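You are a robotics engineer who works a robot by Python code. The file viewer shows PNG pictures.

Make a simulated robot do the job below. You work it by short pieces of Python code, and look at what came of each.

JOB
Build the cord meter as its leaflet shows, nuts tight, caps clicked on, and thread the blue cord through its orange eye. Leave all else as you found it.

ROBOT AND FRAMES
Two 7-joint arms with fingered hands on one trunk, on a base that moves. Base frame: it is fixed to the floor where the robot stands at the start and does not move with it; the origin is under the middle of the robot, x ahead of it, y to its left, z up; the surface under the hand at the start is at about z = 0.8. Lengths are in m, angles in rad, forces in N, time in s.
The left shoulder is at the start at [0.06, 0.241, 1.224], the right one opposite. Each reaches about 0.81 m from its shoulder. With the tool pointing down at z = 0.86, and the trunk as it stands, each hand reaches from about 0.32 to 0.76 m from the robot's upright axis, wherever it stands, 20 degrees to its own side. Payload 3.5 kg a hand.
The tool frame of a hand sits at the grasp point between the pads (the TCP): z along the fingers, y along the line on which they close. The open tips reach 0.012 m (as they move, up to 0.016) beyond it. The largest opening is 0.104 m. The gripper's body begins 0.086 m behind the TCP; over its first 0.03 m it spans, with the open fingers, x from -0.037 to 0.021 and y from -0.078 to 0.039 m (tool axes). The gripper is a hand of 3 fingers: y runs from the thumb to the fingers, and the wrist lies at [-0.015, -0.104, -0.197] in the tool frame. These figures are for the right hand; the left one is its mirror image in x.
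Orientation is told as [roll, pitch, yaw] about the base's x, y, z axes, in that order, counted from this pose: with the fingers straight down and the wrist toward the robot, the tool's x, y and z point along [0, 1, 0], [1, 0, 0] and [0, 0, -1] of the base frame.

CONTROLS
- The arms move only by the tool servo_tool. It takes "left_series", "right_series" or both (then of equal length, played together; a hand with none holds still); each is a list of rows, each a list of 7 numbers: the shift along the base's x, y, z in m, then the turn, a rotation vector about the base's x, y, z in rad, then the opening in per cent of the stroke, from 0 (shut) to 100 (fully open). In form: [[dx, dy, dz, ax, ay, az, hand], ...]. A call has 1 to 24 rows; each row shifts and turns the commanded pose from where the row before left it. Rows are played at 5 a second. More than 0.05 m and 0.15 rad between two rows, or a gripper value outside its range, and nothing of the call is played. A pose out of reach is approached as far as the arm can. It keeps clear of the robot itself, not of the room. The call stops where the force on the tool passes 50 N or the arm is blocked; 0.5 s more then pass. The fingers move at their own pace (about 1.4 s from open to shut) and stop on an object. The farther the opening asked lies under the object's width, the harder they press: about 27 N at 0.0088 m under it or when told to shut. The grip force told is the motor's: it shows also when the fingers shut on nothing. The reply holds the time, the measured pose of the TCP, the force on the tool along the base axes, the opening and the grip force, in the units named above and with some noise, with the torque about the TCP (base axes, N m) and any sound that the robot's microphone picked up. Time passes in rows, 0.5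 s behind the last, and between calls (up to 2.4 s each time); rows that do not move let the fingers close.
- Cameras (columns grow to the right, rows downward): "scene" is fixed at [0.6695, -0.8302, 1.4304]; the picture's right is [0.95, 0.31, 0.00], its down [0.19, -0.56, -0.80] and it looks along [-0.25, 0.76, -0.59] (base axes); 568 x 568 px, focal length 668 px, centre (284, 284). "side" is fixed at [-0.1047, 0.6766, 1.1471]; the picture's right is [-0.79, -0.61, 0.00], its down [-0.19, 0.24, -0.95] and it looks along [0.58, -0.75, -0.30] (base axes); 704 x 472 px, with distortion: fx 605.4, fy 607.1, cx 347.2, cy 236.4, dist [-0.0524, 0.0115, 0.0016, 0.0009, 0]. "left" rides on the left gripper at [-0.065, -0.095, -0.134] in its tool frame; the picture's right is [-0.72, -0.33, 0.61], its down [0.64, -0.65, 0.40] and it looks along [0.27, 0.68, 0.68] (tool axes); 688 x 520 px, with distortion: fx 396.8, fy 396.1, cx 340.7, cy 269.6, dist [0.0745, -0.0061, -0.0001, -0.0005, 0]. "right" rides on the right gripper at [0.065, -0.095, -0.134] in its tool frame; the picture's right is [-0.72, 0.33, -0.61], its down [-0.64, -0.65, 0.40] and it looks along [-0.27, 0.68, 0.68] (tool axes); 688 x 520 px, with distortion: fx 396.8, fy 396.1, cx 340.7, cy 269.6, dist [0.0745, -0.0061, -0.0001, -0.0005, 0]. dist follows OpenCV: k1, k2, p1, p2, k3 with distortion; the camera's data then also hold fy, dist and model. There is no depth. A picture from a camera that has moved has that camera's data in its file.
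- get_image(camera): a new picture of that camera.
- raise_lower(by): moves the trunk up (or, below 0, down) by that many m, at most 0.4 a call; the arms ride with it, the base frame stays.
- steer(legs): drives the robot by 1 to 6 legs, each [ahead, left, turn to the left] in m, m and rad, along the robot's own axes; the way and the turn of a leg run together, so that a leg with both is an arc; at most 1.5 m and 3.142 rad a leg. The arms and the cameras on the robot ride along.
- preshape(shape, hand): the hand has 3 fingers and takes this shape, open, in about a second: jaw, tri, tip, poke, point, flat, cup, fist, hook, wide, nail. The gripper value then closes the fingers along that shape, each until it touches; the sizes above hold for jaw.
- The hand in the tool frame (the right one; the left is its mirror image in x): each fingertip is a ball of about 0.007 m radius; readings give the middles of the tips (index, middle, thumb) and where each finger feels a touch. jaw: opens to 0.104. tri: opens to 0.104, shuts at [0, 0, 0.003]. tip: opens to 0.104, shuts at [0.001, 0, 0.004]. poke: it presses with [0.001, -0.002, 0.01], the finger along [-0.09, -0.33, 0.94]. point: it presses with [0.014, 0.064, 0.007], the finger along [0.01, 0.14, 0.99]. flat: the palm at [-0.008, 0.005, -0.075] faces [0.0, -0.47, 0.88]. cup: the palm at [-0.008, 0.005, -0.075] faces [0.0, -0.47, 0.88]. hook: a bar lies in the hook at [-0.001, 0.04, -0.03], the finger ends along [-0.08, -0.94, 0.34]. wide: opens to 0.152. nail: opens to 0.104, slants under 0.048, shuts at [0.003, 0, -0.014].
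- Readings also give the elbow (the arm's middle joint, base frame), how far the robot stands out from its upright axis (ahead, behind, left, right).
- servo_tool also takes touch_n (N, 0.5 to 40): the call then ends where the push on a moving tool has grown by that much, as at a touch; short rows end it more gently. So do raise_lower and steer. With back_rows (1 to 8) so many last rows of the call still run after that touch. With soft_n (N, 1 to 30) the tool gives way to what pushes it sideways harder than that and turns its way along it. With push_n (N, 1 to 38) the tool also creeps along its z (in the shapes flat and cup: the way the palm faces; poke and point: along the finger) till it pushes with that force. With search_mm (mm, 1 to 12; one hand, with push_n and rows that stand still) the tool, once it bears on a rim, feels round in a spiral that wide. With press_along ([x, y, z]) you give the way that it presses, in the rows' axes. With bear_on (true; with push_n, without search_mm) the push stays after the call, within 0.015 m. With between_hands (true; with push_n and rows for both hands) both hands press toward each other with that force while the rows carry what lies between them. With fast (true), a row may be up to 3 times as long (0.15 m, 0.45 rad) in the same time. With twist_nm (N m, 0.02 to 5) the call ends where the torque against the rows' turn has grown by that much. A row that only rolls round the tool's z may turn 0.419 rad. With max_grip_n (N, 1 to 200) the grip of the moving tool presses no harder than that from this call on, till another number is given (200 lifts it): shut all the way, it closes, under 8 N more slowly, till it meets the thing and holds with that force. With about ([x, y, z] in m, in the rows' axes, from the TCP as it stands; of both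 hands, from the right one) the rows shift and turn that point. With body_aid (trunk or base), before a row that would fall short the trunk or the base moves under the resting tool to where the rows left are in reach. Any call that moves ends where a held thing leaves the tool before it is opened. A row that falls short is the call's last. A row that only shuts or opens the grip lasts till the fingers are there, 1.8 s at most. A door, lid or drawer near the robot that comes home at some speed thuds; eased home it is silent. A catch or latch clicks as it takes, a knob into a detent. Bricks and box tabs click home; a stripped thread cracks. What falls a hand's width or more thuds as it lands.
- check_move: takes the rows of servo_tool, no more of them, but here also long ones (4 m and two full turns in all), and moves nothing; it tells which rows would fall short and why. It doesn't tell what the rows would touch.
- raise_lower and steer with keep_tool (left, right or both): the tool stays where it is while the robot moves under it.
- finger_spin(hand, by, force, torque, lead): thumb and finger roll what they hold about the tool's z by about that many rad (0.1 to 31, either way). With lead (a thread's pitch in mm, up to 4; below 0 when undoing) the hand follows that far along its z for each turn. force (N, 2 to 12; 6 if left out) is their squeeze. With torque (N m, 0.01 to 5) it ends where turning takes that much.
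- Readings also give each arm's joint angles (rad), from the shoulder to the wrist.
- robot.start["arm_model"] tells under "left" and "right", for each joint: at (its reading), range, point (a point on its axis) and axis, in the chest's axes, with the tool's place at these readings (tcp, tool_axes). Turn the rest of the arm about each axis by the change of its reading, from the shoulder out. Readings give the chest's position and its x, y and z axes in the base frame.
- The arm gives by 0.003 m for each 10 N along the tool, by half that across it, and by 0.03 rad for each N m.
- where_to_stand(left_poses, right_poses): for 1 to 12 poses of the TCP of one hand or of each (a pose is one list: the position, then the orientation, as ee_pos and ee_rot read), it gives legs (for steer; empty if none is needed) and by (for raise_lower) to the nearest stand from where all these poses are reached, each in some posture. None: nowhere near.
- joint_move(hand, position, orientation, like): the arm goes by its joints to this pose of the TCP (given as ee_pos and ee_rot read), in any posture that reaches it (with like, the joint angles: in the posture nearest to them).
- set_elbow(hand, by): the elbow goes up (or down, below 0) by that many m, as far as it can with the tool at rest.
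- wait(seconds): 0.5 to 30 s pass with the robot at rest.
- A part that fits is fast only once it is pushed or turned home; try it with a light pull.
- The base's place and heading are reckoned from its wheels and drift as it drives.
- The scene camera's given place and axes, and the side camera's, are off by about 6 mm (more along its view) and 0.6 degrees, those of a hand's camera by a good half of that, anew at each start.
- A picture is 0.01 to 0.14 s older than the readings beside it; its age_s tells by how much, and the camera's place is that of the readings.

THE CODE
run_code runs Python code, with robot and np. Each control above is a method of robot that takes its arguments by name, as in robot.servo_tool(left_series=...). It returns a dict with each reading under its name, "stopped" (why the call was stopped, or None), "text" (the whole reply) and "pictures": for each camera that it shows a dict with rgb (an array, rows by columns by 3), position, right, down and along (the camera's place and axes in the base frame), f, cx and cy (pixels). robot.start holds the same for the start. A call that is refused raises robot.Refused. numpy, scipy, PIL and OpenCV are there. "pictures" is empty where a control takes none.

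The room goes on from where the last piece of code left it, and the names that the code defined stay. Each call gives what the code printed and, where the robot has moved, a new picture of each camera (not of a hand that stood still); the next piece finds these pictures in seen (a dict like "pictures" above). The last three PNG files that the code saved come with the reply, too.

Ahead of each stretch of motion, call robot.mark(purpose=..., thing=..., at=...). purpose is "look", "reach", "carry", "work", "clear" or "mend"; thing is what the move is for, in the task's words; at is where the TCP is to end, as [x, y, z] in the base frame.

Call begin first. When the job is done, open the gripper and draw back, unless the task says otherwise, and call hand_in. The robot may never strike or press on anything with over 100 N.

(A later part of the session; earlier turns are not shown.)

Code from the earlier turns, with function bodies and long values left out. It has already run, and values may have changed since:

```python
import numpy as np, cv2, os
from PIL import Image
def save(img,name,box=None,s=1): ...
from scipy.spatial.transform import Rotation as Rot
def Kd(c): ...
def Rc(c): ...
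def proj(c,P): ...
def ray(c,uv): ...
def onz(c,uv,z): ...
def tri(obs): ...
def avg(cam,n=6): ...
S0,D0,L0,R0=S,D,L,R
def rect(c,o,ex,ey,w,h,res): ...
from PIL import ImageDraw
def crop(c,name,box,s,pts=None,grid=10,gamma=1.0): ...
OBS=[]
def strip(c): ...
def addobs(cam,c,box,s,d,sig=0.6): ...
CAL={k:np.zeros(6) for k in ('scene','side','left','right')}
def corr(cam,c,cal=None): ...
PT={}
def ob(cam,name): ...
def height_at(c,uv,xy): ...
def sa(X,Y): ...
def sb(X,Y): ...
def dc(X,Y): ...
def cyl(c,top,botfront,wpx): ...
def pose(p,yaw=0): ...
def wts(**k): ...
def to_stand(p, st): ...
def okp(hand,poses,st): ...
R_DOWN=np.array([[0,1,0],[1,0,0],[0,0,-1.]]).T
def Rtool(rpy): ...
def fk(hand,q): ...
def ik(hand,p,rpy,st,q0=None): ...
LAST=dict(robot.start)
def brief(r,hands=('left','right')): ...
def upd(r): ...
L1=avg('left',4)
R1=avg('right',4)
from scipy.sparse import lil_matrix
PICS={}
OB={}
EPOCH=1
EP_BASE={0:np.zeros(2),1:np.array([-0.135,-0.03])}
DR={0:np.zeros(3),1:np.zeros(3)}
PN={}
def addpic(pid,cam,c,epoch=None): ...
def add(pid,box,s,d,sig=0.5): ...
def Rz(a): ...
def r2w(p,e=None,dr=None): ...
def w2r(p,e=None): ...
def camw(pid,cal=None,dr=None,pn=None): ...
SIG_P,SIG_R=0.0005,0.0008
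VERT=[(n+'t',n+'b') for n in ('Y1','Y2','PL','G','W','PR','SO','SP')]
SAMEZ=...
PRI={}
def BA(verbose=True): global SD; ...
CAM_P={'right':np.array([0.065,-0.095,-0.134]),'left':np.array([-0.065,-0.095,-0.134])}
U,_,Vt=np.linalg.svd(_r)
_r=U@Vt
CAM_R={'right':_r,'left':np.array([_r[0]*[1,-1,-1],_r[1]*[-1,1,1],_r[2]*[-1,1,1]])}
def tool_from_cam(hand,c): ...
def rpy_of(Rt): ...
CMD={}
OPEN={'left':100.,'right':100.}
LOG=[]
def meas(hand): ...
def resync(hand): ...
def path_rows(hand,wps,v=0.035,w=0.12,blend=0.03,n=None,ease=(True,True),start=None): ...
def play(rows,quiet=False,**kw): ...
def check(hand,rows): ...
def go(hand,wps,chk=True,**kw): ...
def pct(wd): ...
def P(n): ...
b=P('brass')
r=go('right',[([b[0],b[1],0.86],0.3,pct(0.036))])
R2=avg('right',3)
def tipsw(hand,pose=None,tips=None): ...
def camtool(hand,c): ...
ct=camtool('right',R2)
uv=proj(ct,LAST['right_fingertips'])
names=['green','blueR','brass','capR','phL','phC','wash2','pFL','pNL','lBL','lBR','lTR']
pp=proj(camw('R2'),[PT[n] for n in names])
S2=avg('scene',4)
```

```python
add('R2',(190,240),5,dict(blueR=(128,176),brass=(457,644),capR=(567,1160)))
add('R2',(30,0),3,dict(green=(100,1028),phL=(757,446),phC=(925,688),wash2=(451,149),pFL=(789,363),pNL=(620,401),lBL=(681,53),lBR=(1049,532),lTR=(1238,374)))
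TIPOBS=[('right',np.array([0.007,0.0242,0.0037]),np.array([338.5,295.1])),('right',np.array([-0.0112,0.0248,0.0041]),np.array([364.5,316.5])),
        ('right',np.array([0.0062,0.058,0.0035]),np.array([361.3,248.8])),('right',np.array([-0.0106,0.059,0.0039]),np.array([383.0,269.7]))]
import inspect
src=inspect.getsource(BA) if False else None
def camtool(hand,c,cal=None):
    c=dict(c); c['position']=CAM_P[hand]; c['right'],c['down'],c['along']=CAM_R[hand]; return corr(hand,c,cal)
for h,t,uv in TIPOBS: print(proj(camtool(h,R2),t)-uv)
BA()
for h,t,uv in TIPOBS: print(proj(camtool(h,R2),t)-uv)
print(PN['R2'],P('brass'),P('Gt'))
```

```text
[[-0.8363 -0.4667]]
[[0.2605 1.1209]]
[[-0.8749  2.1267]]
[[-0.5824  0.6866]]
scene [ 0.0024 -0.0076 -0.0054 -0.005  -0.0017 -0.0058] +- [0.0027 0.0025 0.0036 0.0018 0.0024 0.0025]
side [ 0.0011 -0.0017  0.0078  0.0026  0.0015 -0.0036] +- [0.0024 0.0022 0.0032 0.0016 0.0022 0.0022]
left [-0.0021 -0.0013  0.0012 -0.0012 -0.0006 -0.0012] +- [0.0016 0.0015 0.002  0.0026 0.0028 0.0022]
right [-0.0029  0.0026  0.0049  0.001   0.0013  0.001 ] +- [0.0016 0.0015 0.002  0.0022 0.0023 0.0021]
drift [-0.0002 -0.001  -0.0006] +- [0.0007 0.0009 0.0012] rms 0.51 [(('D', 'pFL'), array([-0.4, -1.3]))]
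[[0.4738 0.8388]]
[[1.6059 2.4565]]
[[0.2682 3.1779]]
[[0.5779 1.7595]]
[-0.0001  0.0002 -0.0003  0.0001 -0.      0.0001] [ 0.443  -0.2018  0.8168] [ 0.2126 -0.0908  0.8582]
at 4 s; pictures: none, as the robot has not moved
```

```python
from scipy.optimize._numdiff import approx_derivative,group_columns
HOOKS=[]
def BA(verbose=True):
    cnt={}
    for (p,n) in OB: cnt[n]=cnt.get(n,0)+1
    names=sorted(n for n in cnt if cnt[n]>1 or n in PRI or any(n in v for v in VERT))
    hp=[p for p in PICS if PICS[p]['cam'] in('left','right') and any(k[0]==p for k in OB)]
    eps=[e for e in DR if e>0]
    idx={};x0=[];k=0
    def reg(key,v):
        nonlocal k; idx[key]=slice(k,k+len(v)); x0.append(np.array(v,float)); k+=len(v)
    for c in CAL: reg(('c',c),CAL[c])
    for e in eps: reg(('e',e),DR[e])
    for p in hp: reg(('n',p),PN[p])
    for n in names:
        if n not in PT:
            o=[(camw(p),OB[(p,m)][0]) for (p,m) in OB if m==n]
            PT[n]=tri(o)[0] if len(o)>1 else onz(o[0][0],o[0][1],0.85 if n.endswith('t') else 0.8185)
        reg(('p',n),PT[n])
    x0=np.concatenate(x0)
    grp={p:[n for (q,n) in OB if q==p and n in names] for p in PICS}; grp={p:g for p,g in grp.items() if g}
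    def un(x):
        dr={0:np.zeros(3)}; dr.update({e:x[idx[('e',e)]] for e in eps})
        return {c:x[idx[('c',c)]] for c in CAL},dr,{p:x[idx[('n',p)]] for p in hp},{n:x[idx[('p',n)]] for n in names}
    def f(x,deps=None):
        cal,dr,pn,pt=un(x); r=[]
        def put(v,keys):
            r.append(np.atleast_1d(v))
            if deps is not None: deps.append((len(r[-1]),keys))
        for p,g in grp.items():
            uv=proj(camw(p,cal,dr,pn),[pt[n] for n in g]); P_=PICS[p]
            base=[('c',P_['cam'])]+([('n',p)]+([('e',P_['epoch'])] if P_['epoch']>0 else []) if p in hp else [])
            for n,u in zip(g,uv): put((u-OB[(p,n)][0])/OB[(p,n)][1],base+[('p',n)])
        for c in cal: put(cal[c]/(np.array([.004,.004,.007,.007,.007,.007])*(1 if c in('scene','side') else .55)),[('c',c)])
        for e in eps: put((dr[e]-dr[e-1])/np.array([.003,.003,.008]),[('e',e)]+([('e',e-1)] if e>1 else []))
        for p in hp: put(pn[p]/np.array([SIG_P]*3+[SIG_R]*3),[('n',p)])
        for a,b in VERT:
            if a in pt and b in pt: put((pt[a]-pt[b])[:2]/0.0002,[('p',a),('p',b)])
        for g in SAMEZ:
            g=[n for n in g if n in pt]
            for n in g[1:]: put((pt[n][2]-pt[g[0]][2])/0.0005,[('p',n),('p',g[0])])
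        for n,(v,sg) in PRI.items():
            if n in pt: put((pt[n]-v)/sg,[('p',n)])
        for h,t,uv in TIPOBS: put((proj(camtool(h,R0,cal),t)[0]-uv)/1.5,[('c',h)])
        for hk in HOOKS: hk(put,cal,dr,pn,pt)
        return np.concatenate(r)
    deps=[];r0=f(x0,deps); J=lil_matrix((len(r0),len(x0)),dtype=int); i=0
    for m,keys in deps:
        for key in keys: J[i:i+m,idx[key]]=1
        i+=m
    J=J.tocsr(); gc=group_columns(J); x=x0.copy()
    for it in range(8):
        r=f(x); A=approx_derivative(f,x,method='2-point',abs_step=1e-7,f0=r,sparsity=(J,gc)).toarray()
        w=1/np.sqrt(1+(r/2)**2); Hh=(A*w[:,None]).T@A+np.eye(len(x))*1e1
        dx=-np.linalg.solve(Hh,(A*w[:,None]).T@r); x=x+dx
        if np.abs(dx).max()<2e-5: break
    r=f(x); cal,dr,pn,pt=un(x); C=np.linalg.inv(Hh)
    for c in cal: CAL[c]=cal[c].copy()
    DR.update({e:v.copy() for e,v in dr.items()}); PN.update({p:v.copy() for p,v in pn.items()}); PT.update({n:v.copy() for n,v in pt.items()})
    global SD; SD={k:np.sqrt(np.diag(C)[s]) for k,s in idx.items()}
    ol=[(p,n) for p,g in grp.items() for n in g]; rr=r[:2*len(ol)].reshape(-1,2)
    if verbose:
        for c in ('left','right'): print(c,CAL[c],'+-',SD[('c',c)])
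        print('drift',DR[EPOCH],'+-',SD[('e',EPOCH)],'rms %.2f'%np.sqrt((rr**2).mean()),[(o,np.round(v*OB[o][1],1)) for o,v in zip(ol,rr) if np.abs(v).max()>3])
BA(); b=P('brass'); print(b,P('Gt'),P('cordend'))
# cylinder should sit at tool x=-0.002
resync('right')
Rt=Rtool([0,0,0.3]); tgt=b-Rt@[-0.0018,-0.0008,0]
p0=CMD['right'][0]
rows=path_rows('right',[([tgt[0],tgt[1],0.822],0.3,None)],v=0.006,ease=(True,False))
rows+=[[0,0,-0.0012,0,0,0,OPEN['right']]]*10
r=play({'right':rows},touch_n=2.5); print(r['text'])
```

```text
left [-0.0015 -0.0015  0.001  -0.0014 -0.0011 -0.0014] +- [0.0013 0.0013 0.0017 0.0026 0.0028 0.0022]
right [-0.0026  0.0036  0.0051  0.0012  0.001   0.0007] +- [0.0006 0.0006 0.0018 0.0022 0.0022 0.002 ]
drift [-0.0003 -0.001  -0.0006] +- [0.0007 0.0009 0.0013] rms 0.51 []
[ 0.4429 -0.2028  0.8164] [ 0.2123 -0.0916  0.8578] [0.1548 0.1685 0.8052]
right t=7.7 cmd [ 0.4431 -0.2008  0.81  ] cam [ 0.4424 -0.2021  0.8138] ee [ 0.4418 -0.2011  0.812 ] rpy [ 0.002 -0.002  0.303] F [-0.8, 1.0, 1.3] T [-0.02, -0.01, 0.01] w 0.0354 gf 0.0
STOPPED: stopped in row 16 (right hand): the force on the tool changed by as much as was asked; the commanded pose now lies on the row's line, as far along as the tool got
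  >> right joints allow a turn about the tool's z of: [1.92, -1.222] | stopped in row 16 (right hand): the force on the tool changed by as much as was asked; the commanded pose now lies on the row's line, as far along as the tool got
time: 7.7
left_ee_pos: [0.3014, 0.1142, 0.9786]
left_ee_rot: [-0.001, 0.0, 0.002]
left_force: [-0.1, 0.1, -0.2]
left_torque: [0.01, 0.03, 0.01]
left_width: 0.1036
left_grip_force: 0.0
left_shape: jaw
left_fingertips: [[-0.0053, 0.0573, 0.003], [0.0111, 0.0594, 0.004], [-0.0003, -0.0595, 0.0022]]
left_joint angles: [0.431, -0.07, -0.297, 2.307, -0.173, -2.005, 0.188]
left_elbow: [0.0454, 0.1819, 0.9484]
right_ee_pos: [0.4418, -0.2011, 0.812]
right_ee_rot: [0.001, -0.002, 0.304]
right_force: [-0.8, 1.0, 1.3]
right_torque: [-0.02, -0.01, 0.01]
right_width: 0.0354
right_grip_force: 0.0
right_shape: jaw
right_fingertips: [[0.0057, 0.0257, 0.0033], [-0.0112, 0.0248, 0.0041], [0.0007, -0.0259, 0.0023]]
right_touch: [[0.0094, 0.0258, 0.0117], -, [0.0035, -0.03, 0.0115]]
right_joint angles: [0.661, 0.387, -0.609, 1.447, 0.469, -1.082, 0.229]
right_elbow: [0.0954, -0.3703, 0.992]
right joints allow a turn about the tool's z of: [1.92, -1.222]
trunk travel left (down, up): [-0.32, 0.434]
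robot x, y, heading: [-0.135, -0.0316, -0.002]
stands out: [0.642, 0.24, 0.297, 0.414]
chest position: [-0.095, -0.0302, 1.2261]
chest axes: [[0.9937, 0.0022, -0.1119], [-0.0022, 1.0, 0.0], [0.1119, 0.0003, 0.9937]]
stopped in row 16 (right hand): the force on the tool changed by as much as was asked; the commanded pose now lies on the row's line, as far along as the tool got
at 8 s; pictures: scene, right, side
```

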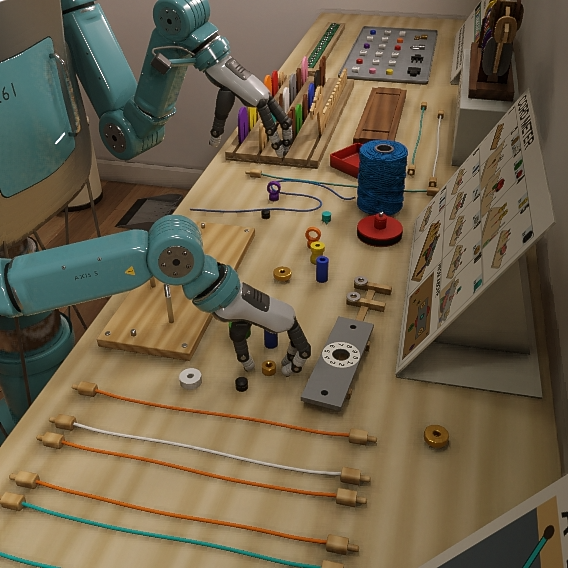

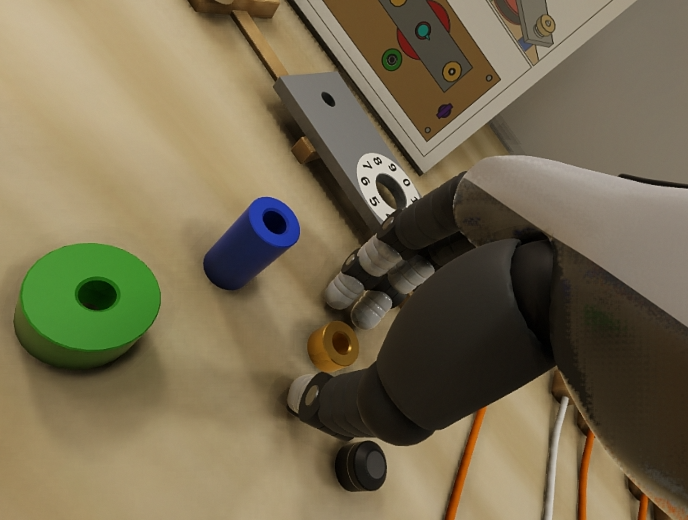

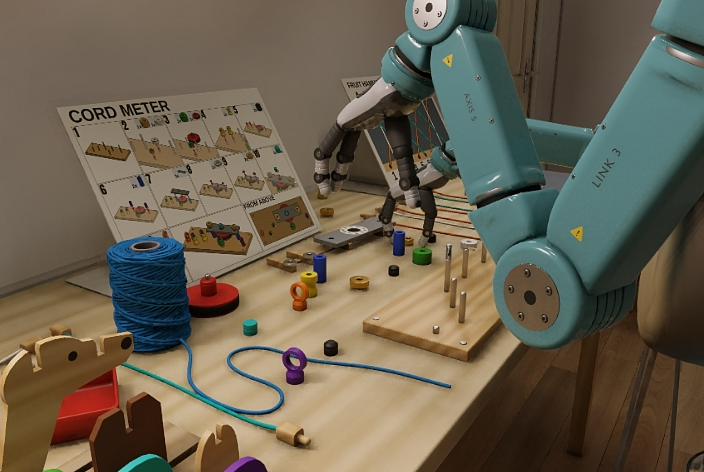

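```python
R3=avg('right',2); addpic('R3','right',R3)
r=play({'right':[[0,0,0.001,0,0,0,OPEN['right']],[0,0,0,0,0,0,0]]},max_grip_n=12)
print(r['right_fingertips'],r.get('right_touch'))
R4=avg('right',2); addpic('R4','right',R4)
def pred(pid,names=None):
    names=names or [n for n in PT]; c=camw(pid); out={}
    for n in names:
        if (PT[n]-c['position'])@c['along']>0.03:
            uv=proj(c,PT[n])[0]
            if 0<uv[0]<c['rgb'].shape[1] and 0<uv[1]<c['rgb'].shape[0]: out[n]=uv
    return out
crop(R4,'a.png',(270,270,420,420),8,gamma=0.8)
crop(R3,'b.png',(60,60,420,500),3,np.array(list(pred('R3').values())),grid=20,gamma=0.8)
```

```text
right t=8.6 cmd [ 0.4424 -0.2021  0.8148] cam [ 0.4423 -0.2022  0.8134] ee [ 0.4412 -0.2017  0.8135] rpy [ 0.001 -0.001  0.303] F [0.5, 0.2, 0.2] T [0.0, 0.0, 0.01] w 0.0204 gf 0.1
  >> right joints allow a turn about the tool's z of: [1.92, -1.222]
[[0.0063, 0.0159, 0.0046], [-0.011, 0.0169, 0.004], [-0.0004, -0.0177, 0.0031]] None
at 9 s; pictures: scene, right, side, a.png, b.png
```

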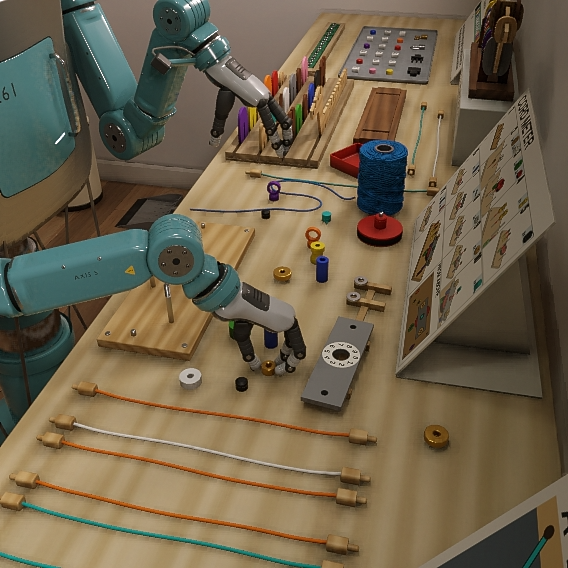

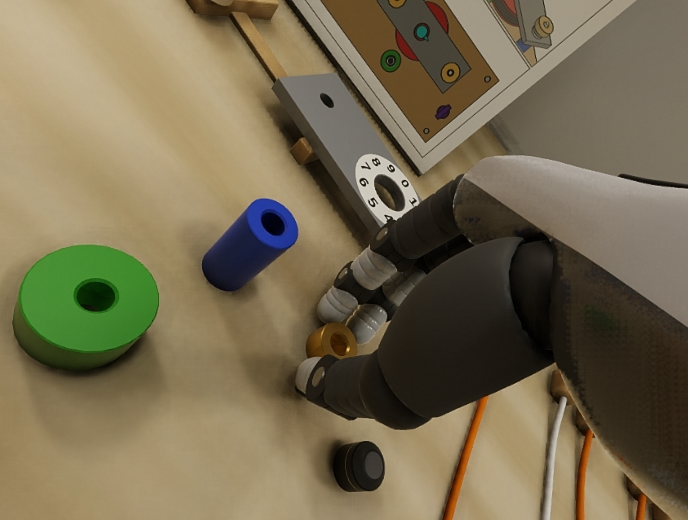

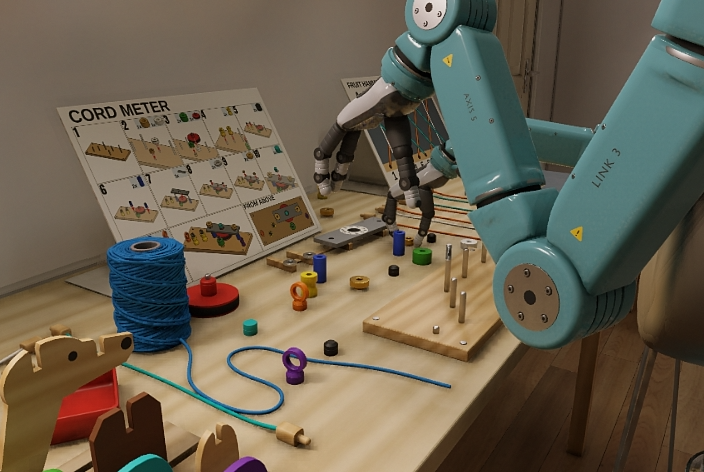

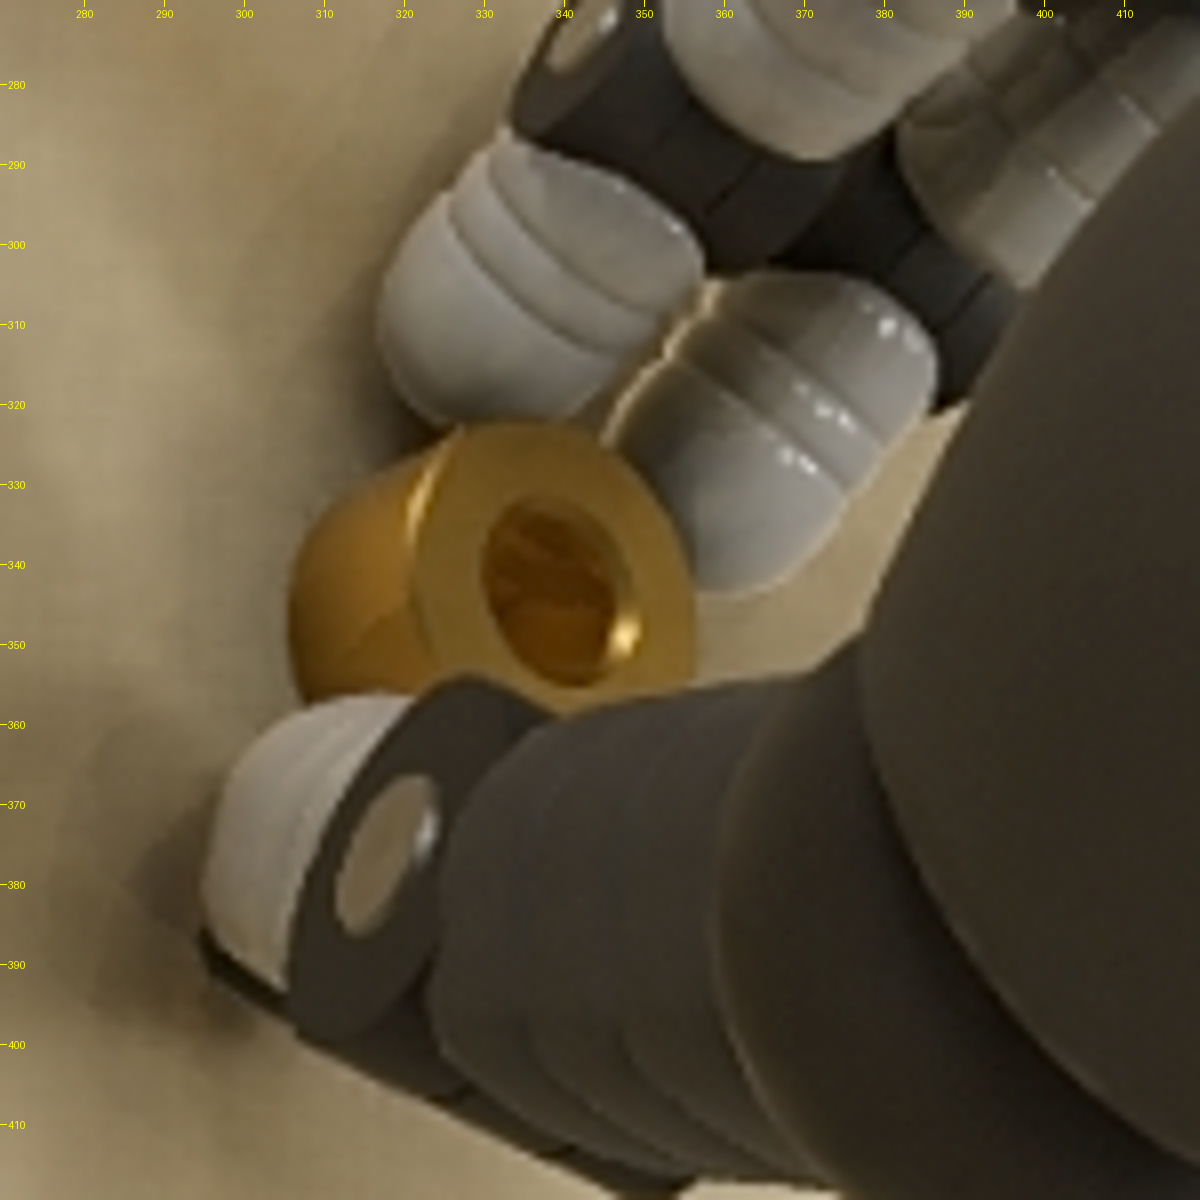

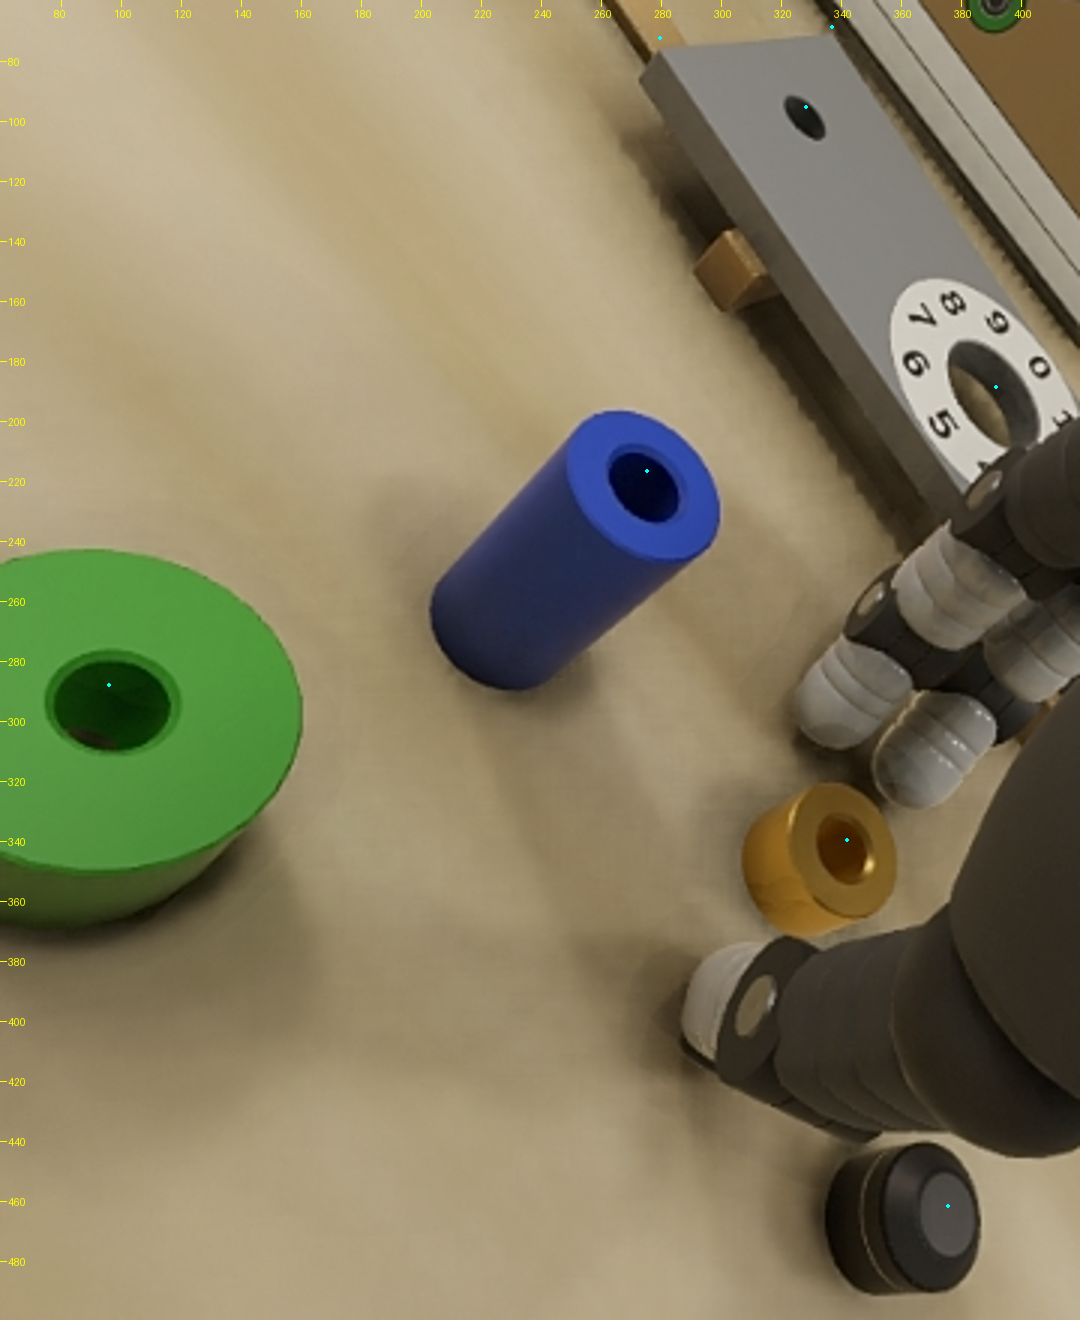

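```python
SIG_P,SIG_R=0.001,0.001
add('R3',(60,60),3,dict(green=(113,701),blueR=(643,485),brass=(843,849),capR=(946,1214),phL=(804,117),phC=(994,395),pFL=(828,36),pNL=(660,50)))
PRI['brass']=(np.array([0.443,-0.203,0.8145]),np.array([1,1,0.001]))
BA(); print(PN['R3'],PN['R2'],P('brass'),P('Gt'),P('Gb'))
R5=avg('right',2); addpic('R5','right',R5); print(tool_from_cam('right',R5)[0])
crop(R5,'a.png',(270,270,420,420),8,gamma=0.8)
```

```text
left [-0.0012 -0.0008  0.0013 -0.0011 -0.0007 -0.0013] +- [0.0014 0.0014 0.0016 0.0026 0.0028 0.0022]
right [-0.0024  0.0036  0.0054  0.0013  0.0018  0.0009] +- [0.0006 0.0006 0.0015 0.0022 0.0023 0.0021]
drift [-0.0007 -0.0007 -0.0009] +- [0.001  0.0012 0.0014] rms 0.50 []
[ 0.      0.0007  0.0005  0.0002  0.     -0.0002] [-0.0002 -0.0001 -0.0012 -0.     -0.0002  0.0003] [ 0.4436 -0.2032  0.8146] [ 0.2122 -0.0918  0.8563] [ 0.2122 -0.0918  0.8174]
[ 0.4423 -0.2022  0.8134]
at 9 s; pictures: a.png
```

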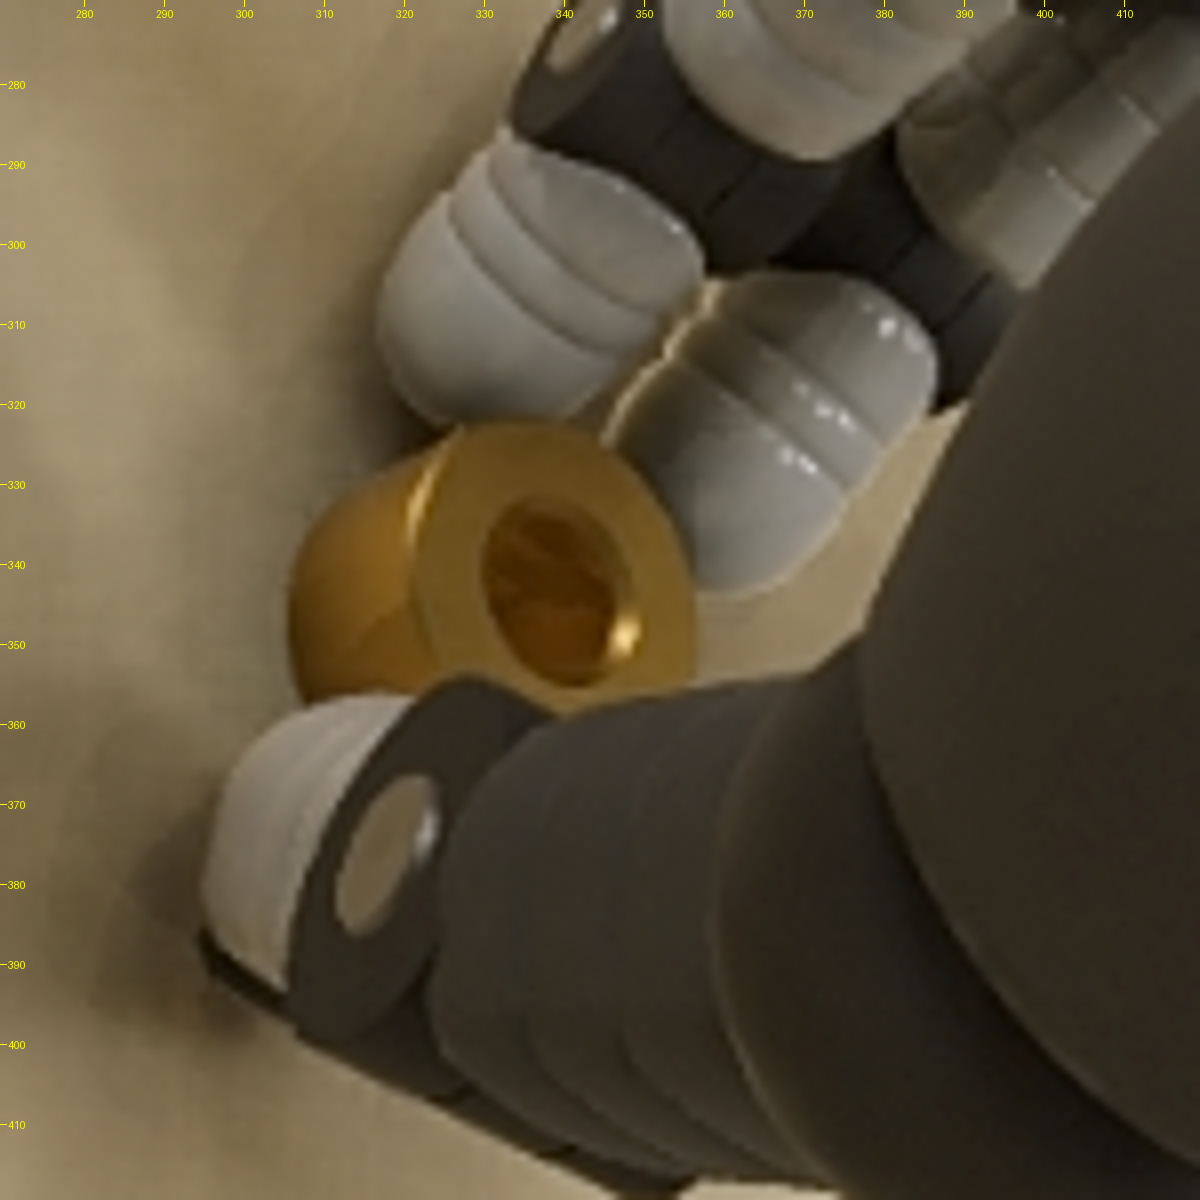

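```python
def still(hand,n=1,g=None,**kw): return play({hand:[[0,0,0,0,0,0,OPEN[hand] if g is None else g]]*n},**kw)
r=still('right',2); print(r['right_fingertips'],r.get('right_touch'))
R5=avg('right',2)
crop(R5,'a.png',(280,280,400,400),8,gamma=0.8)
if r['right_grip_force']>5 and r['right_width']>0.01:
    g=P('Gt'); p0=CMD['right'][0]
    tg=g-Rtool([0,0,0.8])@[-0.002,0,0]
    robot.mark(purpose='carry',thing='brass spacer to the front pin',at=[tg[0],tg[1],0.83])
    r=go('right',[([p0[0],p0[1],0.87],None,None),([0.33,-0.15,0.912],0.6,None),([tg[0],tg[1],0.908],0.8,None),([tg[0],tg[1],0.884],0.8,None)],v=0.03,blend=0.02)
    print(r['right_fingertips'],r.get('right_touch'))
    R6=avg('right',3); addpic('R6','right',R6); pr=pred('R6'); print(pr)
    crop(R6,'b.png',(220,280,400,460),7,np.array(list(pr.values())),gamma=0.8)
```

```text
right t=9.6 cmd [ 0.4424 -0.2021  0.8148] cam [ 0.4422 -0.2023  0.8131] ee [ 0.4411 -0.2018  0.8133] rpy [ 0.001 -0.     0.303] F [-0.4, 0.2, -0.1] T [0.01, -0.01, 0.0] w 0.0111 gf 8.0
  >> right joints allow a turn about the tool's z of: [1.92, -1.222]
[[0.0058, 0.0103, 0.0044], [-0.0124, 0.0125, 0.004], [-0.0001, -0.0151, 0.0032]] [[0.0018, 0.0071, 0.0034], [-0.008, 0.0095, 0.0048], [-0.0006, -0.0096, 0.003]]
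right t=12.9 cmd [ 0.2108 -0.0904  0.884 ] cam [ 0.2102 -0.0904  0.8834] ee [ 0.2098 -0.0904  0.8822] rpy [0.002 0.006 0.804] F [-0.1, 0.0, -0.2] T [0.01, -0.01, 0.0] w 0.0089 gf 10.8
  >> right joints allow a turn about the tool's z of: [1.222, -4.014]
[[0.0059, 0.0074, 0.0034], [-0.011, 0.0133, 0.0042], [0.0002, -0.0127, 0.0036]] [[0.0007, 0.0044, 0.0035], [-0.0094, 0.0095, 0.0042], [-0.0008, -0.0078, 0.0032]]
{'SOb': array([213.1446, 102.6302]), 'SOt': array([217.5402,  94.8707]), 'Y1b': array([209.2474, 154.7568]), 'Y2b': array([263.7517, 206.9795]), 'bFL': array([307.916 , 108.0184]), 'blueL': array([468.8445, 210.0176]), 'blueR': array([531.573 , 398.5882]), 'brass': array([536.5674, 468.1104]), 'capL': array([288.8015,  47.7215]), 'lBL': array([528.6384, 250.179 ]), 'lBR': array([587.5107, 365.8684]), 'lTL': array([580.901 , 229.9277]), 'lTR': array([648.0526, 348.7491]), 'nutR': array([650.9674, 457.2613]), 'pFL': array([543.3845, 315.5235]), 'pFR': array([623.7999, 492.5159]), 'pNL': array([520.9719, 317.609 ]), 'pNR': array([603.9202, 511.4416]), 'phC': array([566.4632, 393.2746]), 'phL': array([539.3835, 331.4358]), 'phR': array([604.9941, 480.271 ]), 'scFL': array([303.6466, 116.7962]), 'wash1': array([483.8414, 229.698 ]), 'wash2': array([498.2861, 265.8151]), 'wheel': array([454.2623,  93.2808]), 'yel1': array([433.2631, 168.3792]), 'Gb': array([265.5904, 377.6072]), 'Gt': array([305.6265, 359.4569]), 'PLb': array([316.6985, 264.2739]), 'PLt': array([384.7816, 215.2738]), 'PRb': array([389.3667, 482.0728]), 'PRt': array([490.503, 477.66 ]), 'Wb': array([347.0859, 353.9252]), 'Wt': array([395.2442, 334.1767]), 'Y1t': array([236.2115, 112.6604]), 'Y2t': array([295.5605, 173.1928]), 'capM': array([435.6195, 310.8119]), 'green': array([471.5072, 404.5226]), 'nutL':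 array([414.4164, 231.8296]), 'teal': array([369.1432,  68.6904])}
at 13 s; pictures: scene, right, side, a.png, b.png
```

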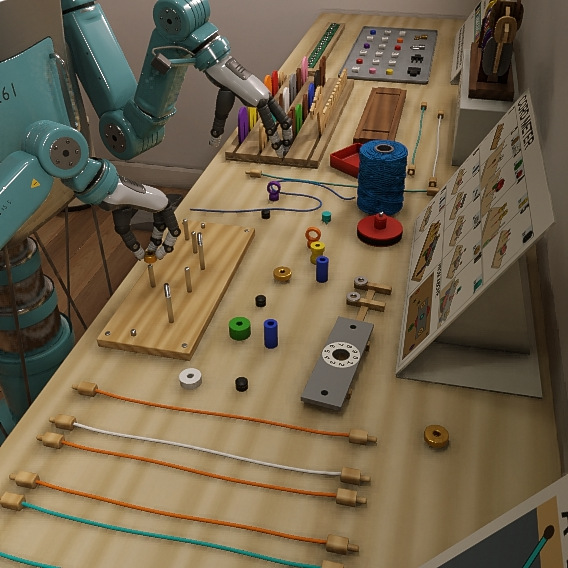

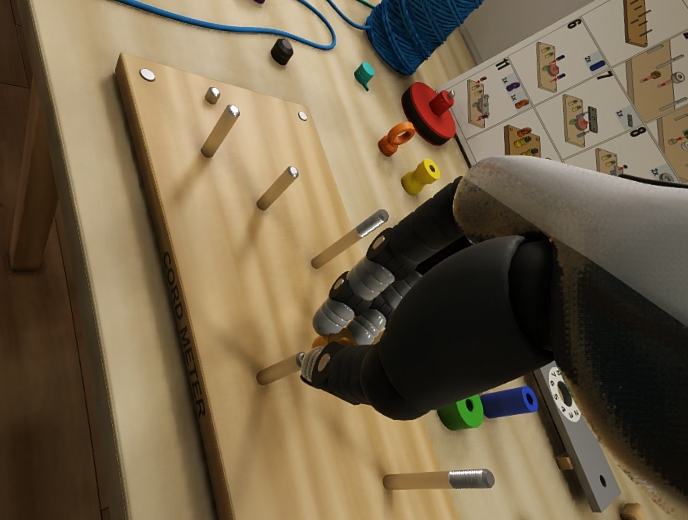

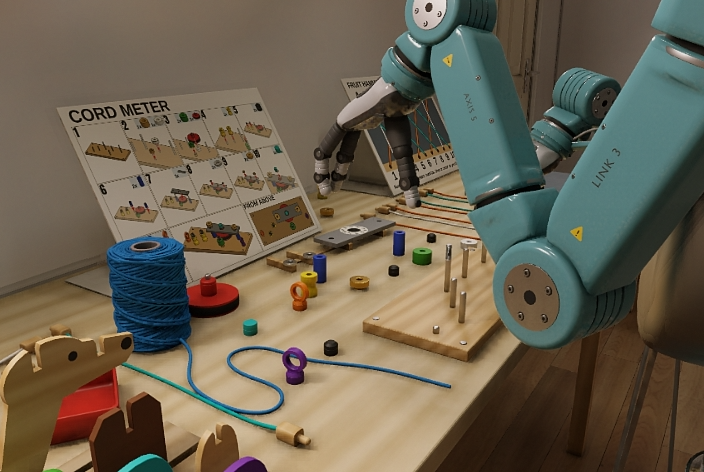

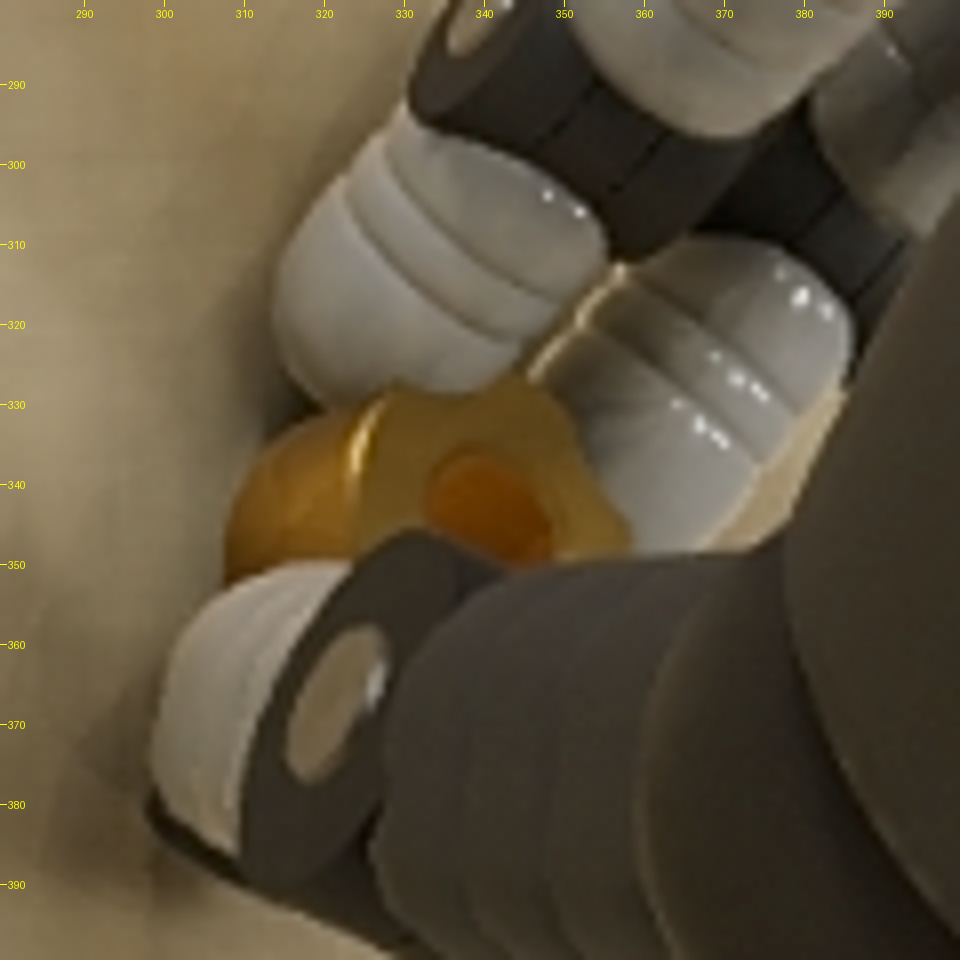

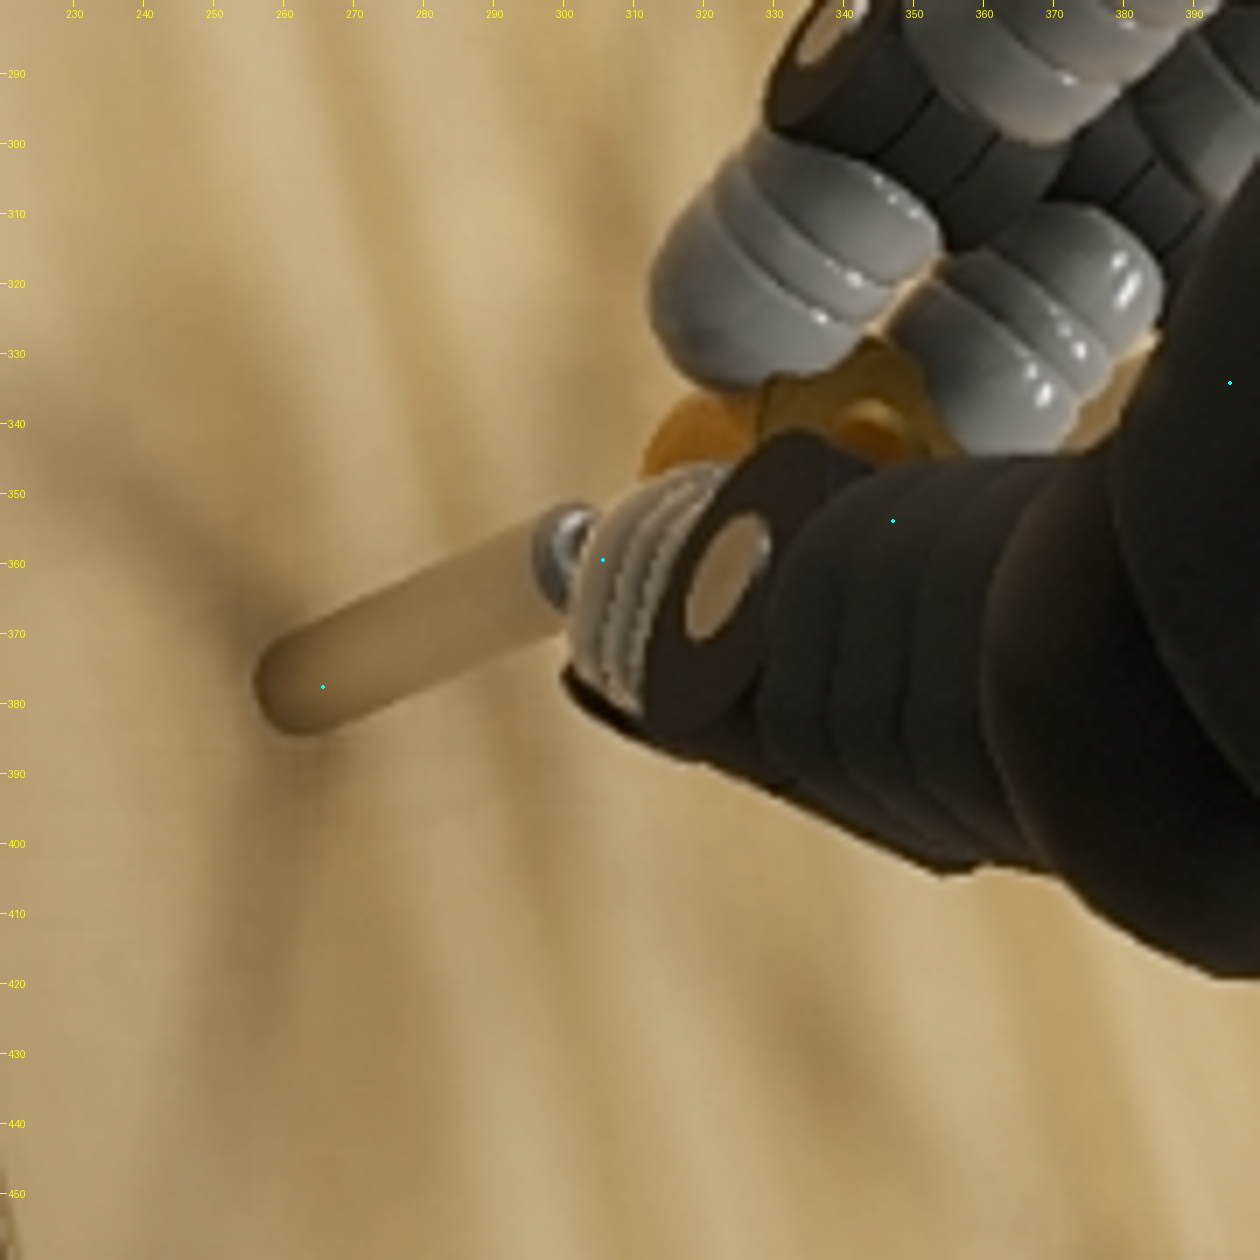

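```python
def circ(cen,r,ax=(0,0,1),n=60):
    ax=np.array(ax,float);ax/=np.linalg.norm(ax); u=np.cross(ax,[1,0,0]);u/=np.linalg.norm(u);v=np.cross(ax,u); t=np.linspace(0,2*np.pi,n,endpoint=False)
    return np.array(cen)+r*(np.cos(t)[:,None]*u+np.sin(t)[:,None]*v)
def ovl(c,name,box,s,curves,gamma=0.7,grid=10,img=None):
    im=crop(img if img is not None else c,None,box,s,grid=grid,gamma=gamma); d=ImageDraw.Draw(im); cols=[(0,255,255),(255,0,255),(0,255,0),(255,255,255)]
    for i,cu in enumerate(curves):
        for p in proj(c,cu):
            X=(p[0]-int(round(box[0]))+.5)*s;Y=(p[1]-int(round(box[1]))+.5)*s; d.ellipse([X-1,Y-1,X+1,Y+1],fill=cols[i%4])
    if name: im.save(name)
    return im
def cylc(x,y,zt,h,r,rh=0.0045):
    return [circ([x,y,zt],r),circ([x,y,zt],rh),circ([x,y,zt+h],r)]
def hstack(ims,name):
    W=sum(i.width for i in ims);H=max(i.height for i in ims);o=Image.new('RGB',(W,H));x=0
    for i in ims:o.paste(i,(x,0));x+=i.width
    o.save(name)
ct3=camtool('right',R3); 
p3=onz(ct3,OB[('R3','brass')][0],-0.0003); print(p3)
hstack([ovl(ct3,None,(300,310,370,380),9,cylc(p3[0],p3[1],-0.0003,0.012,0.009)),ovl(camtool('right',R6),None,(300,310,370,380),9,cylc(-0.0058,-0.0003,0.0003,0.012,0.009),gamma=0.55)],'a.png')
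crop(R6,'b.png',(100,30,450,290),4,np.array(list(pr.values())),grid=20,gamma=0.8)
crop(R6,'c.png',(360,360,640,520),5,np.array(list(pr.values())),grid=20,gamma=0.8)
```

```text
[-0.002   0.0005 -0.0003]
at 13 s; pictures: a.png, b.png, c.png
```

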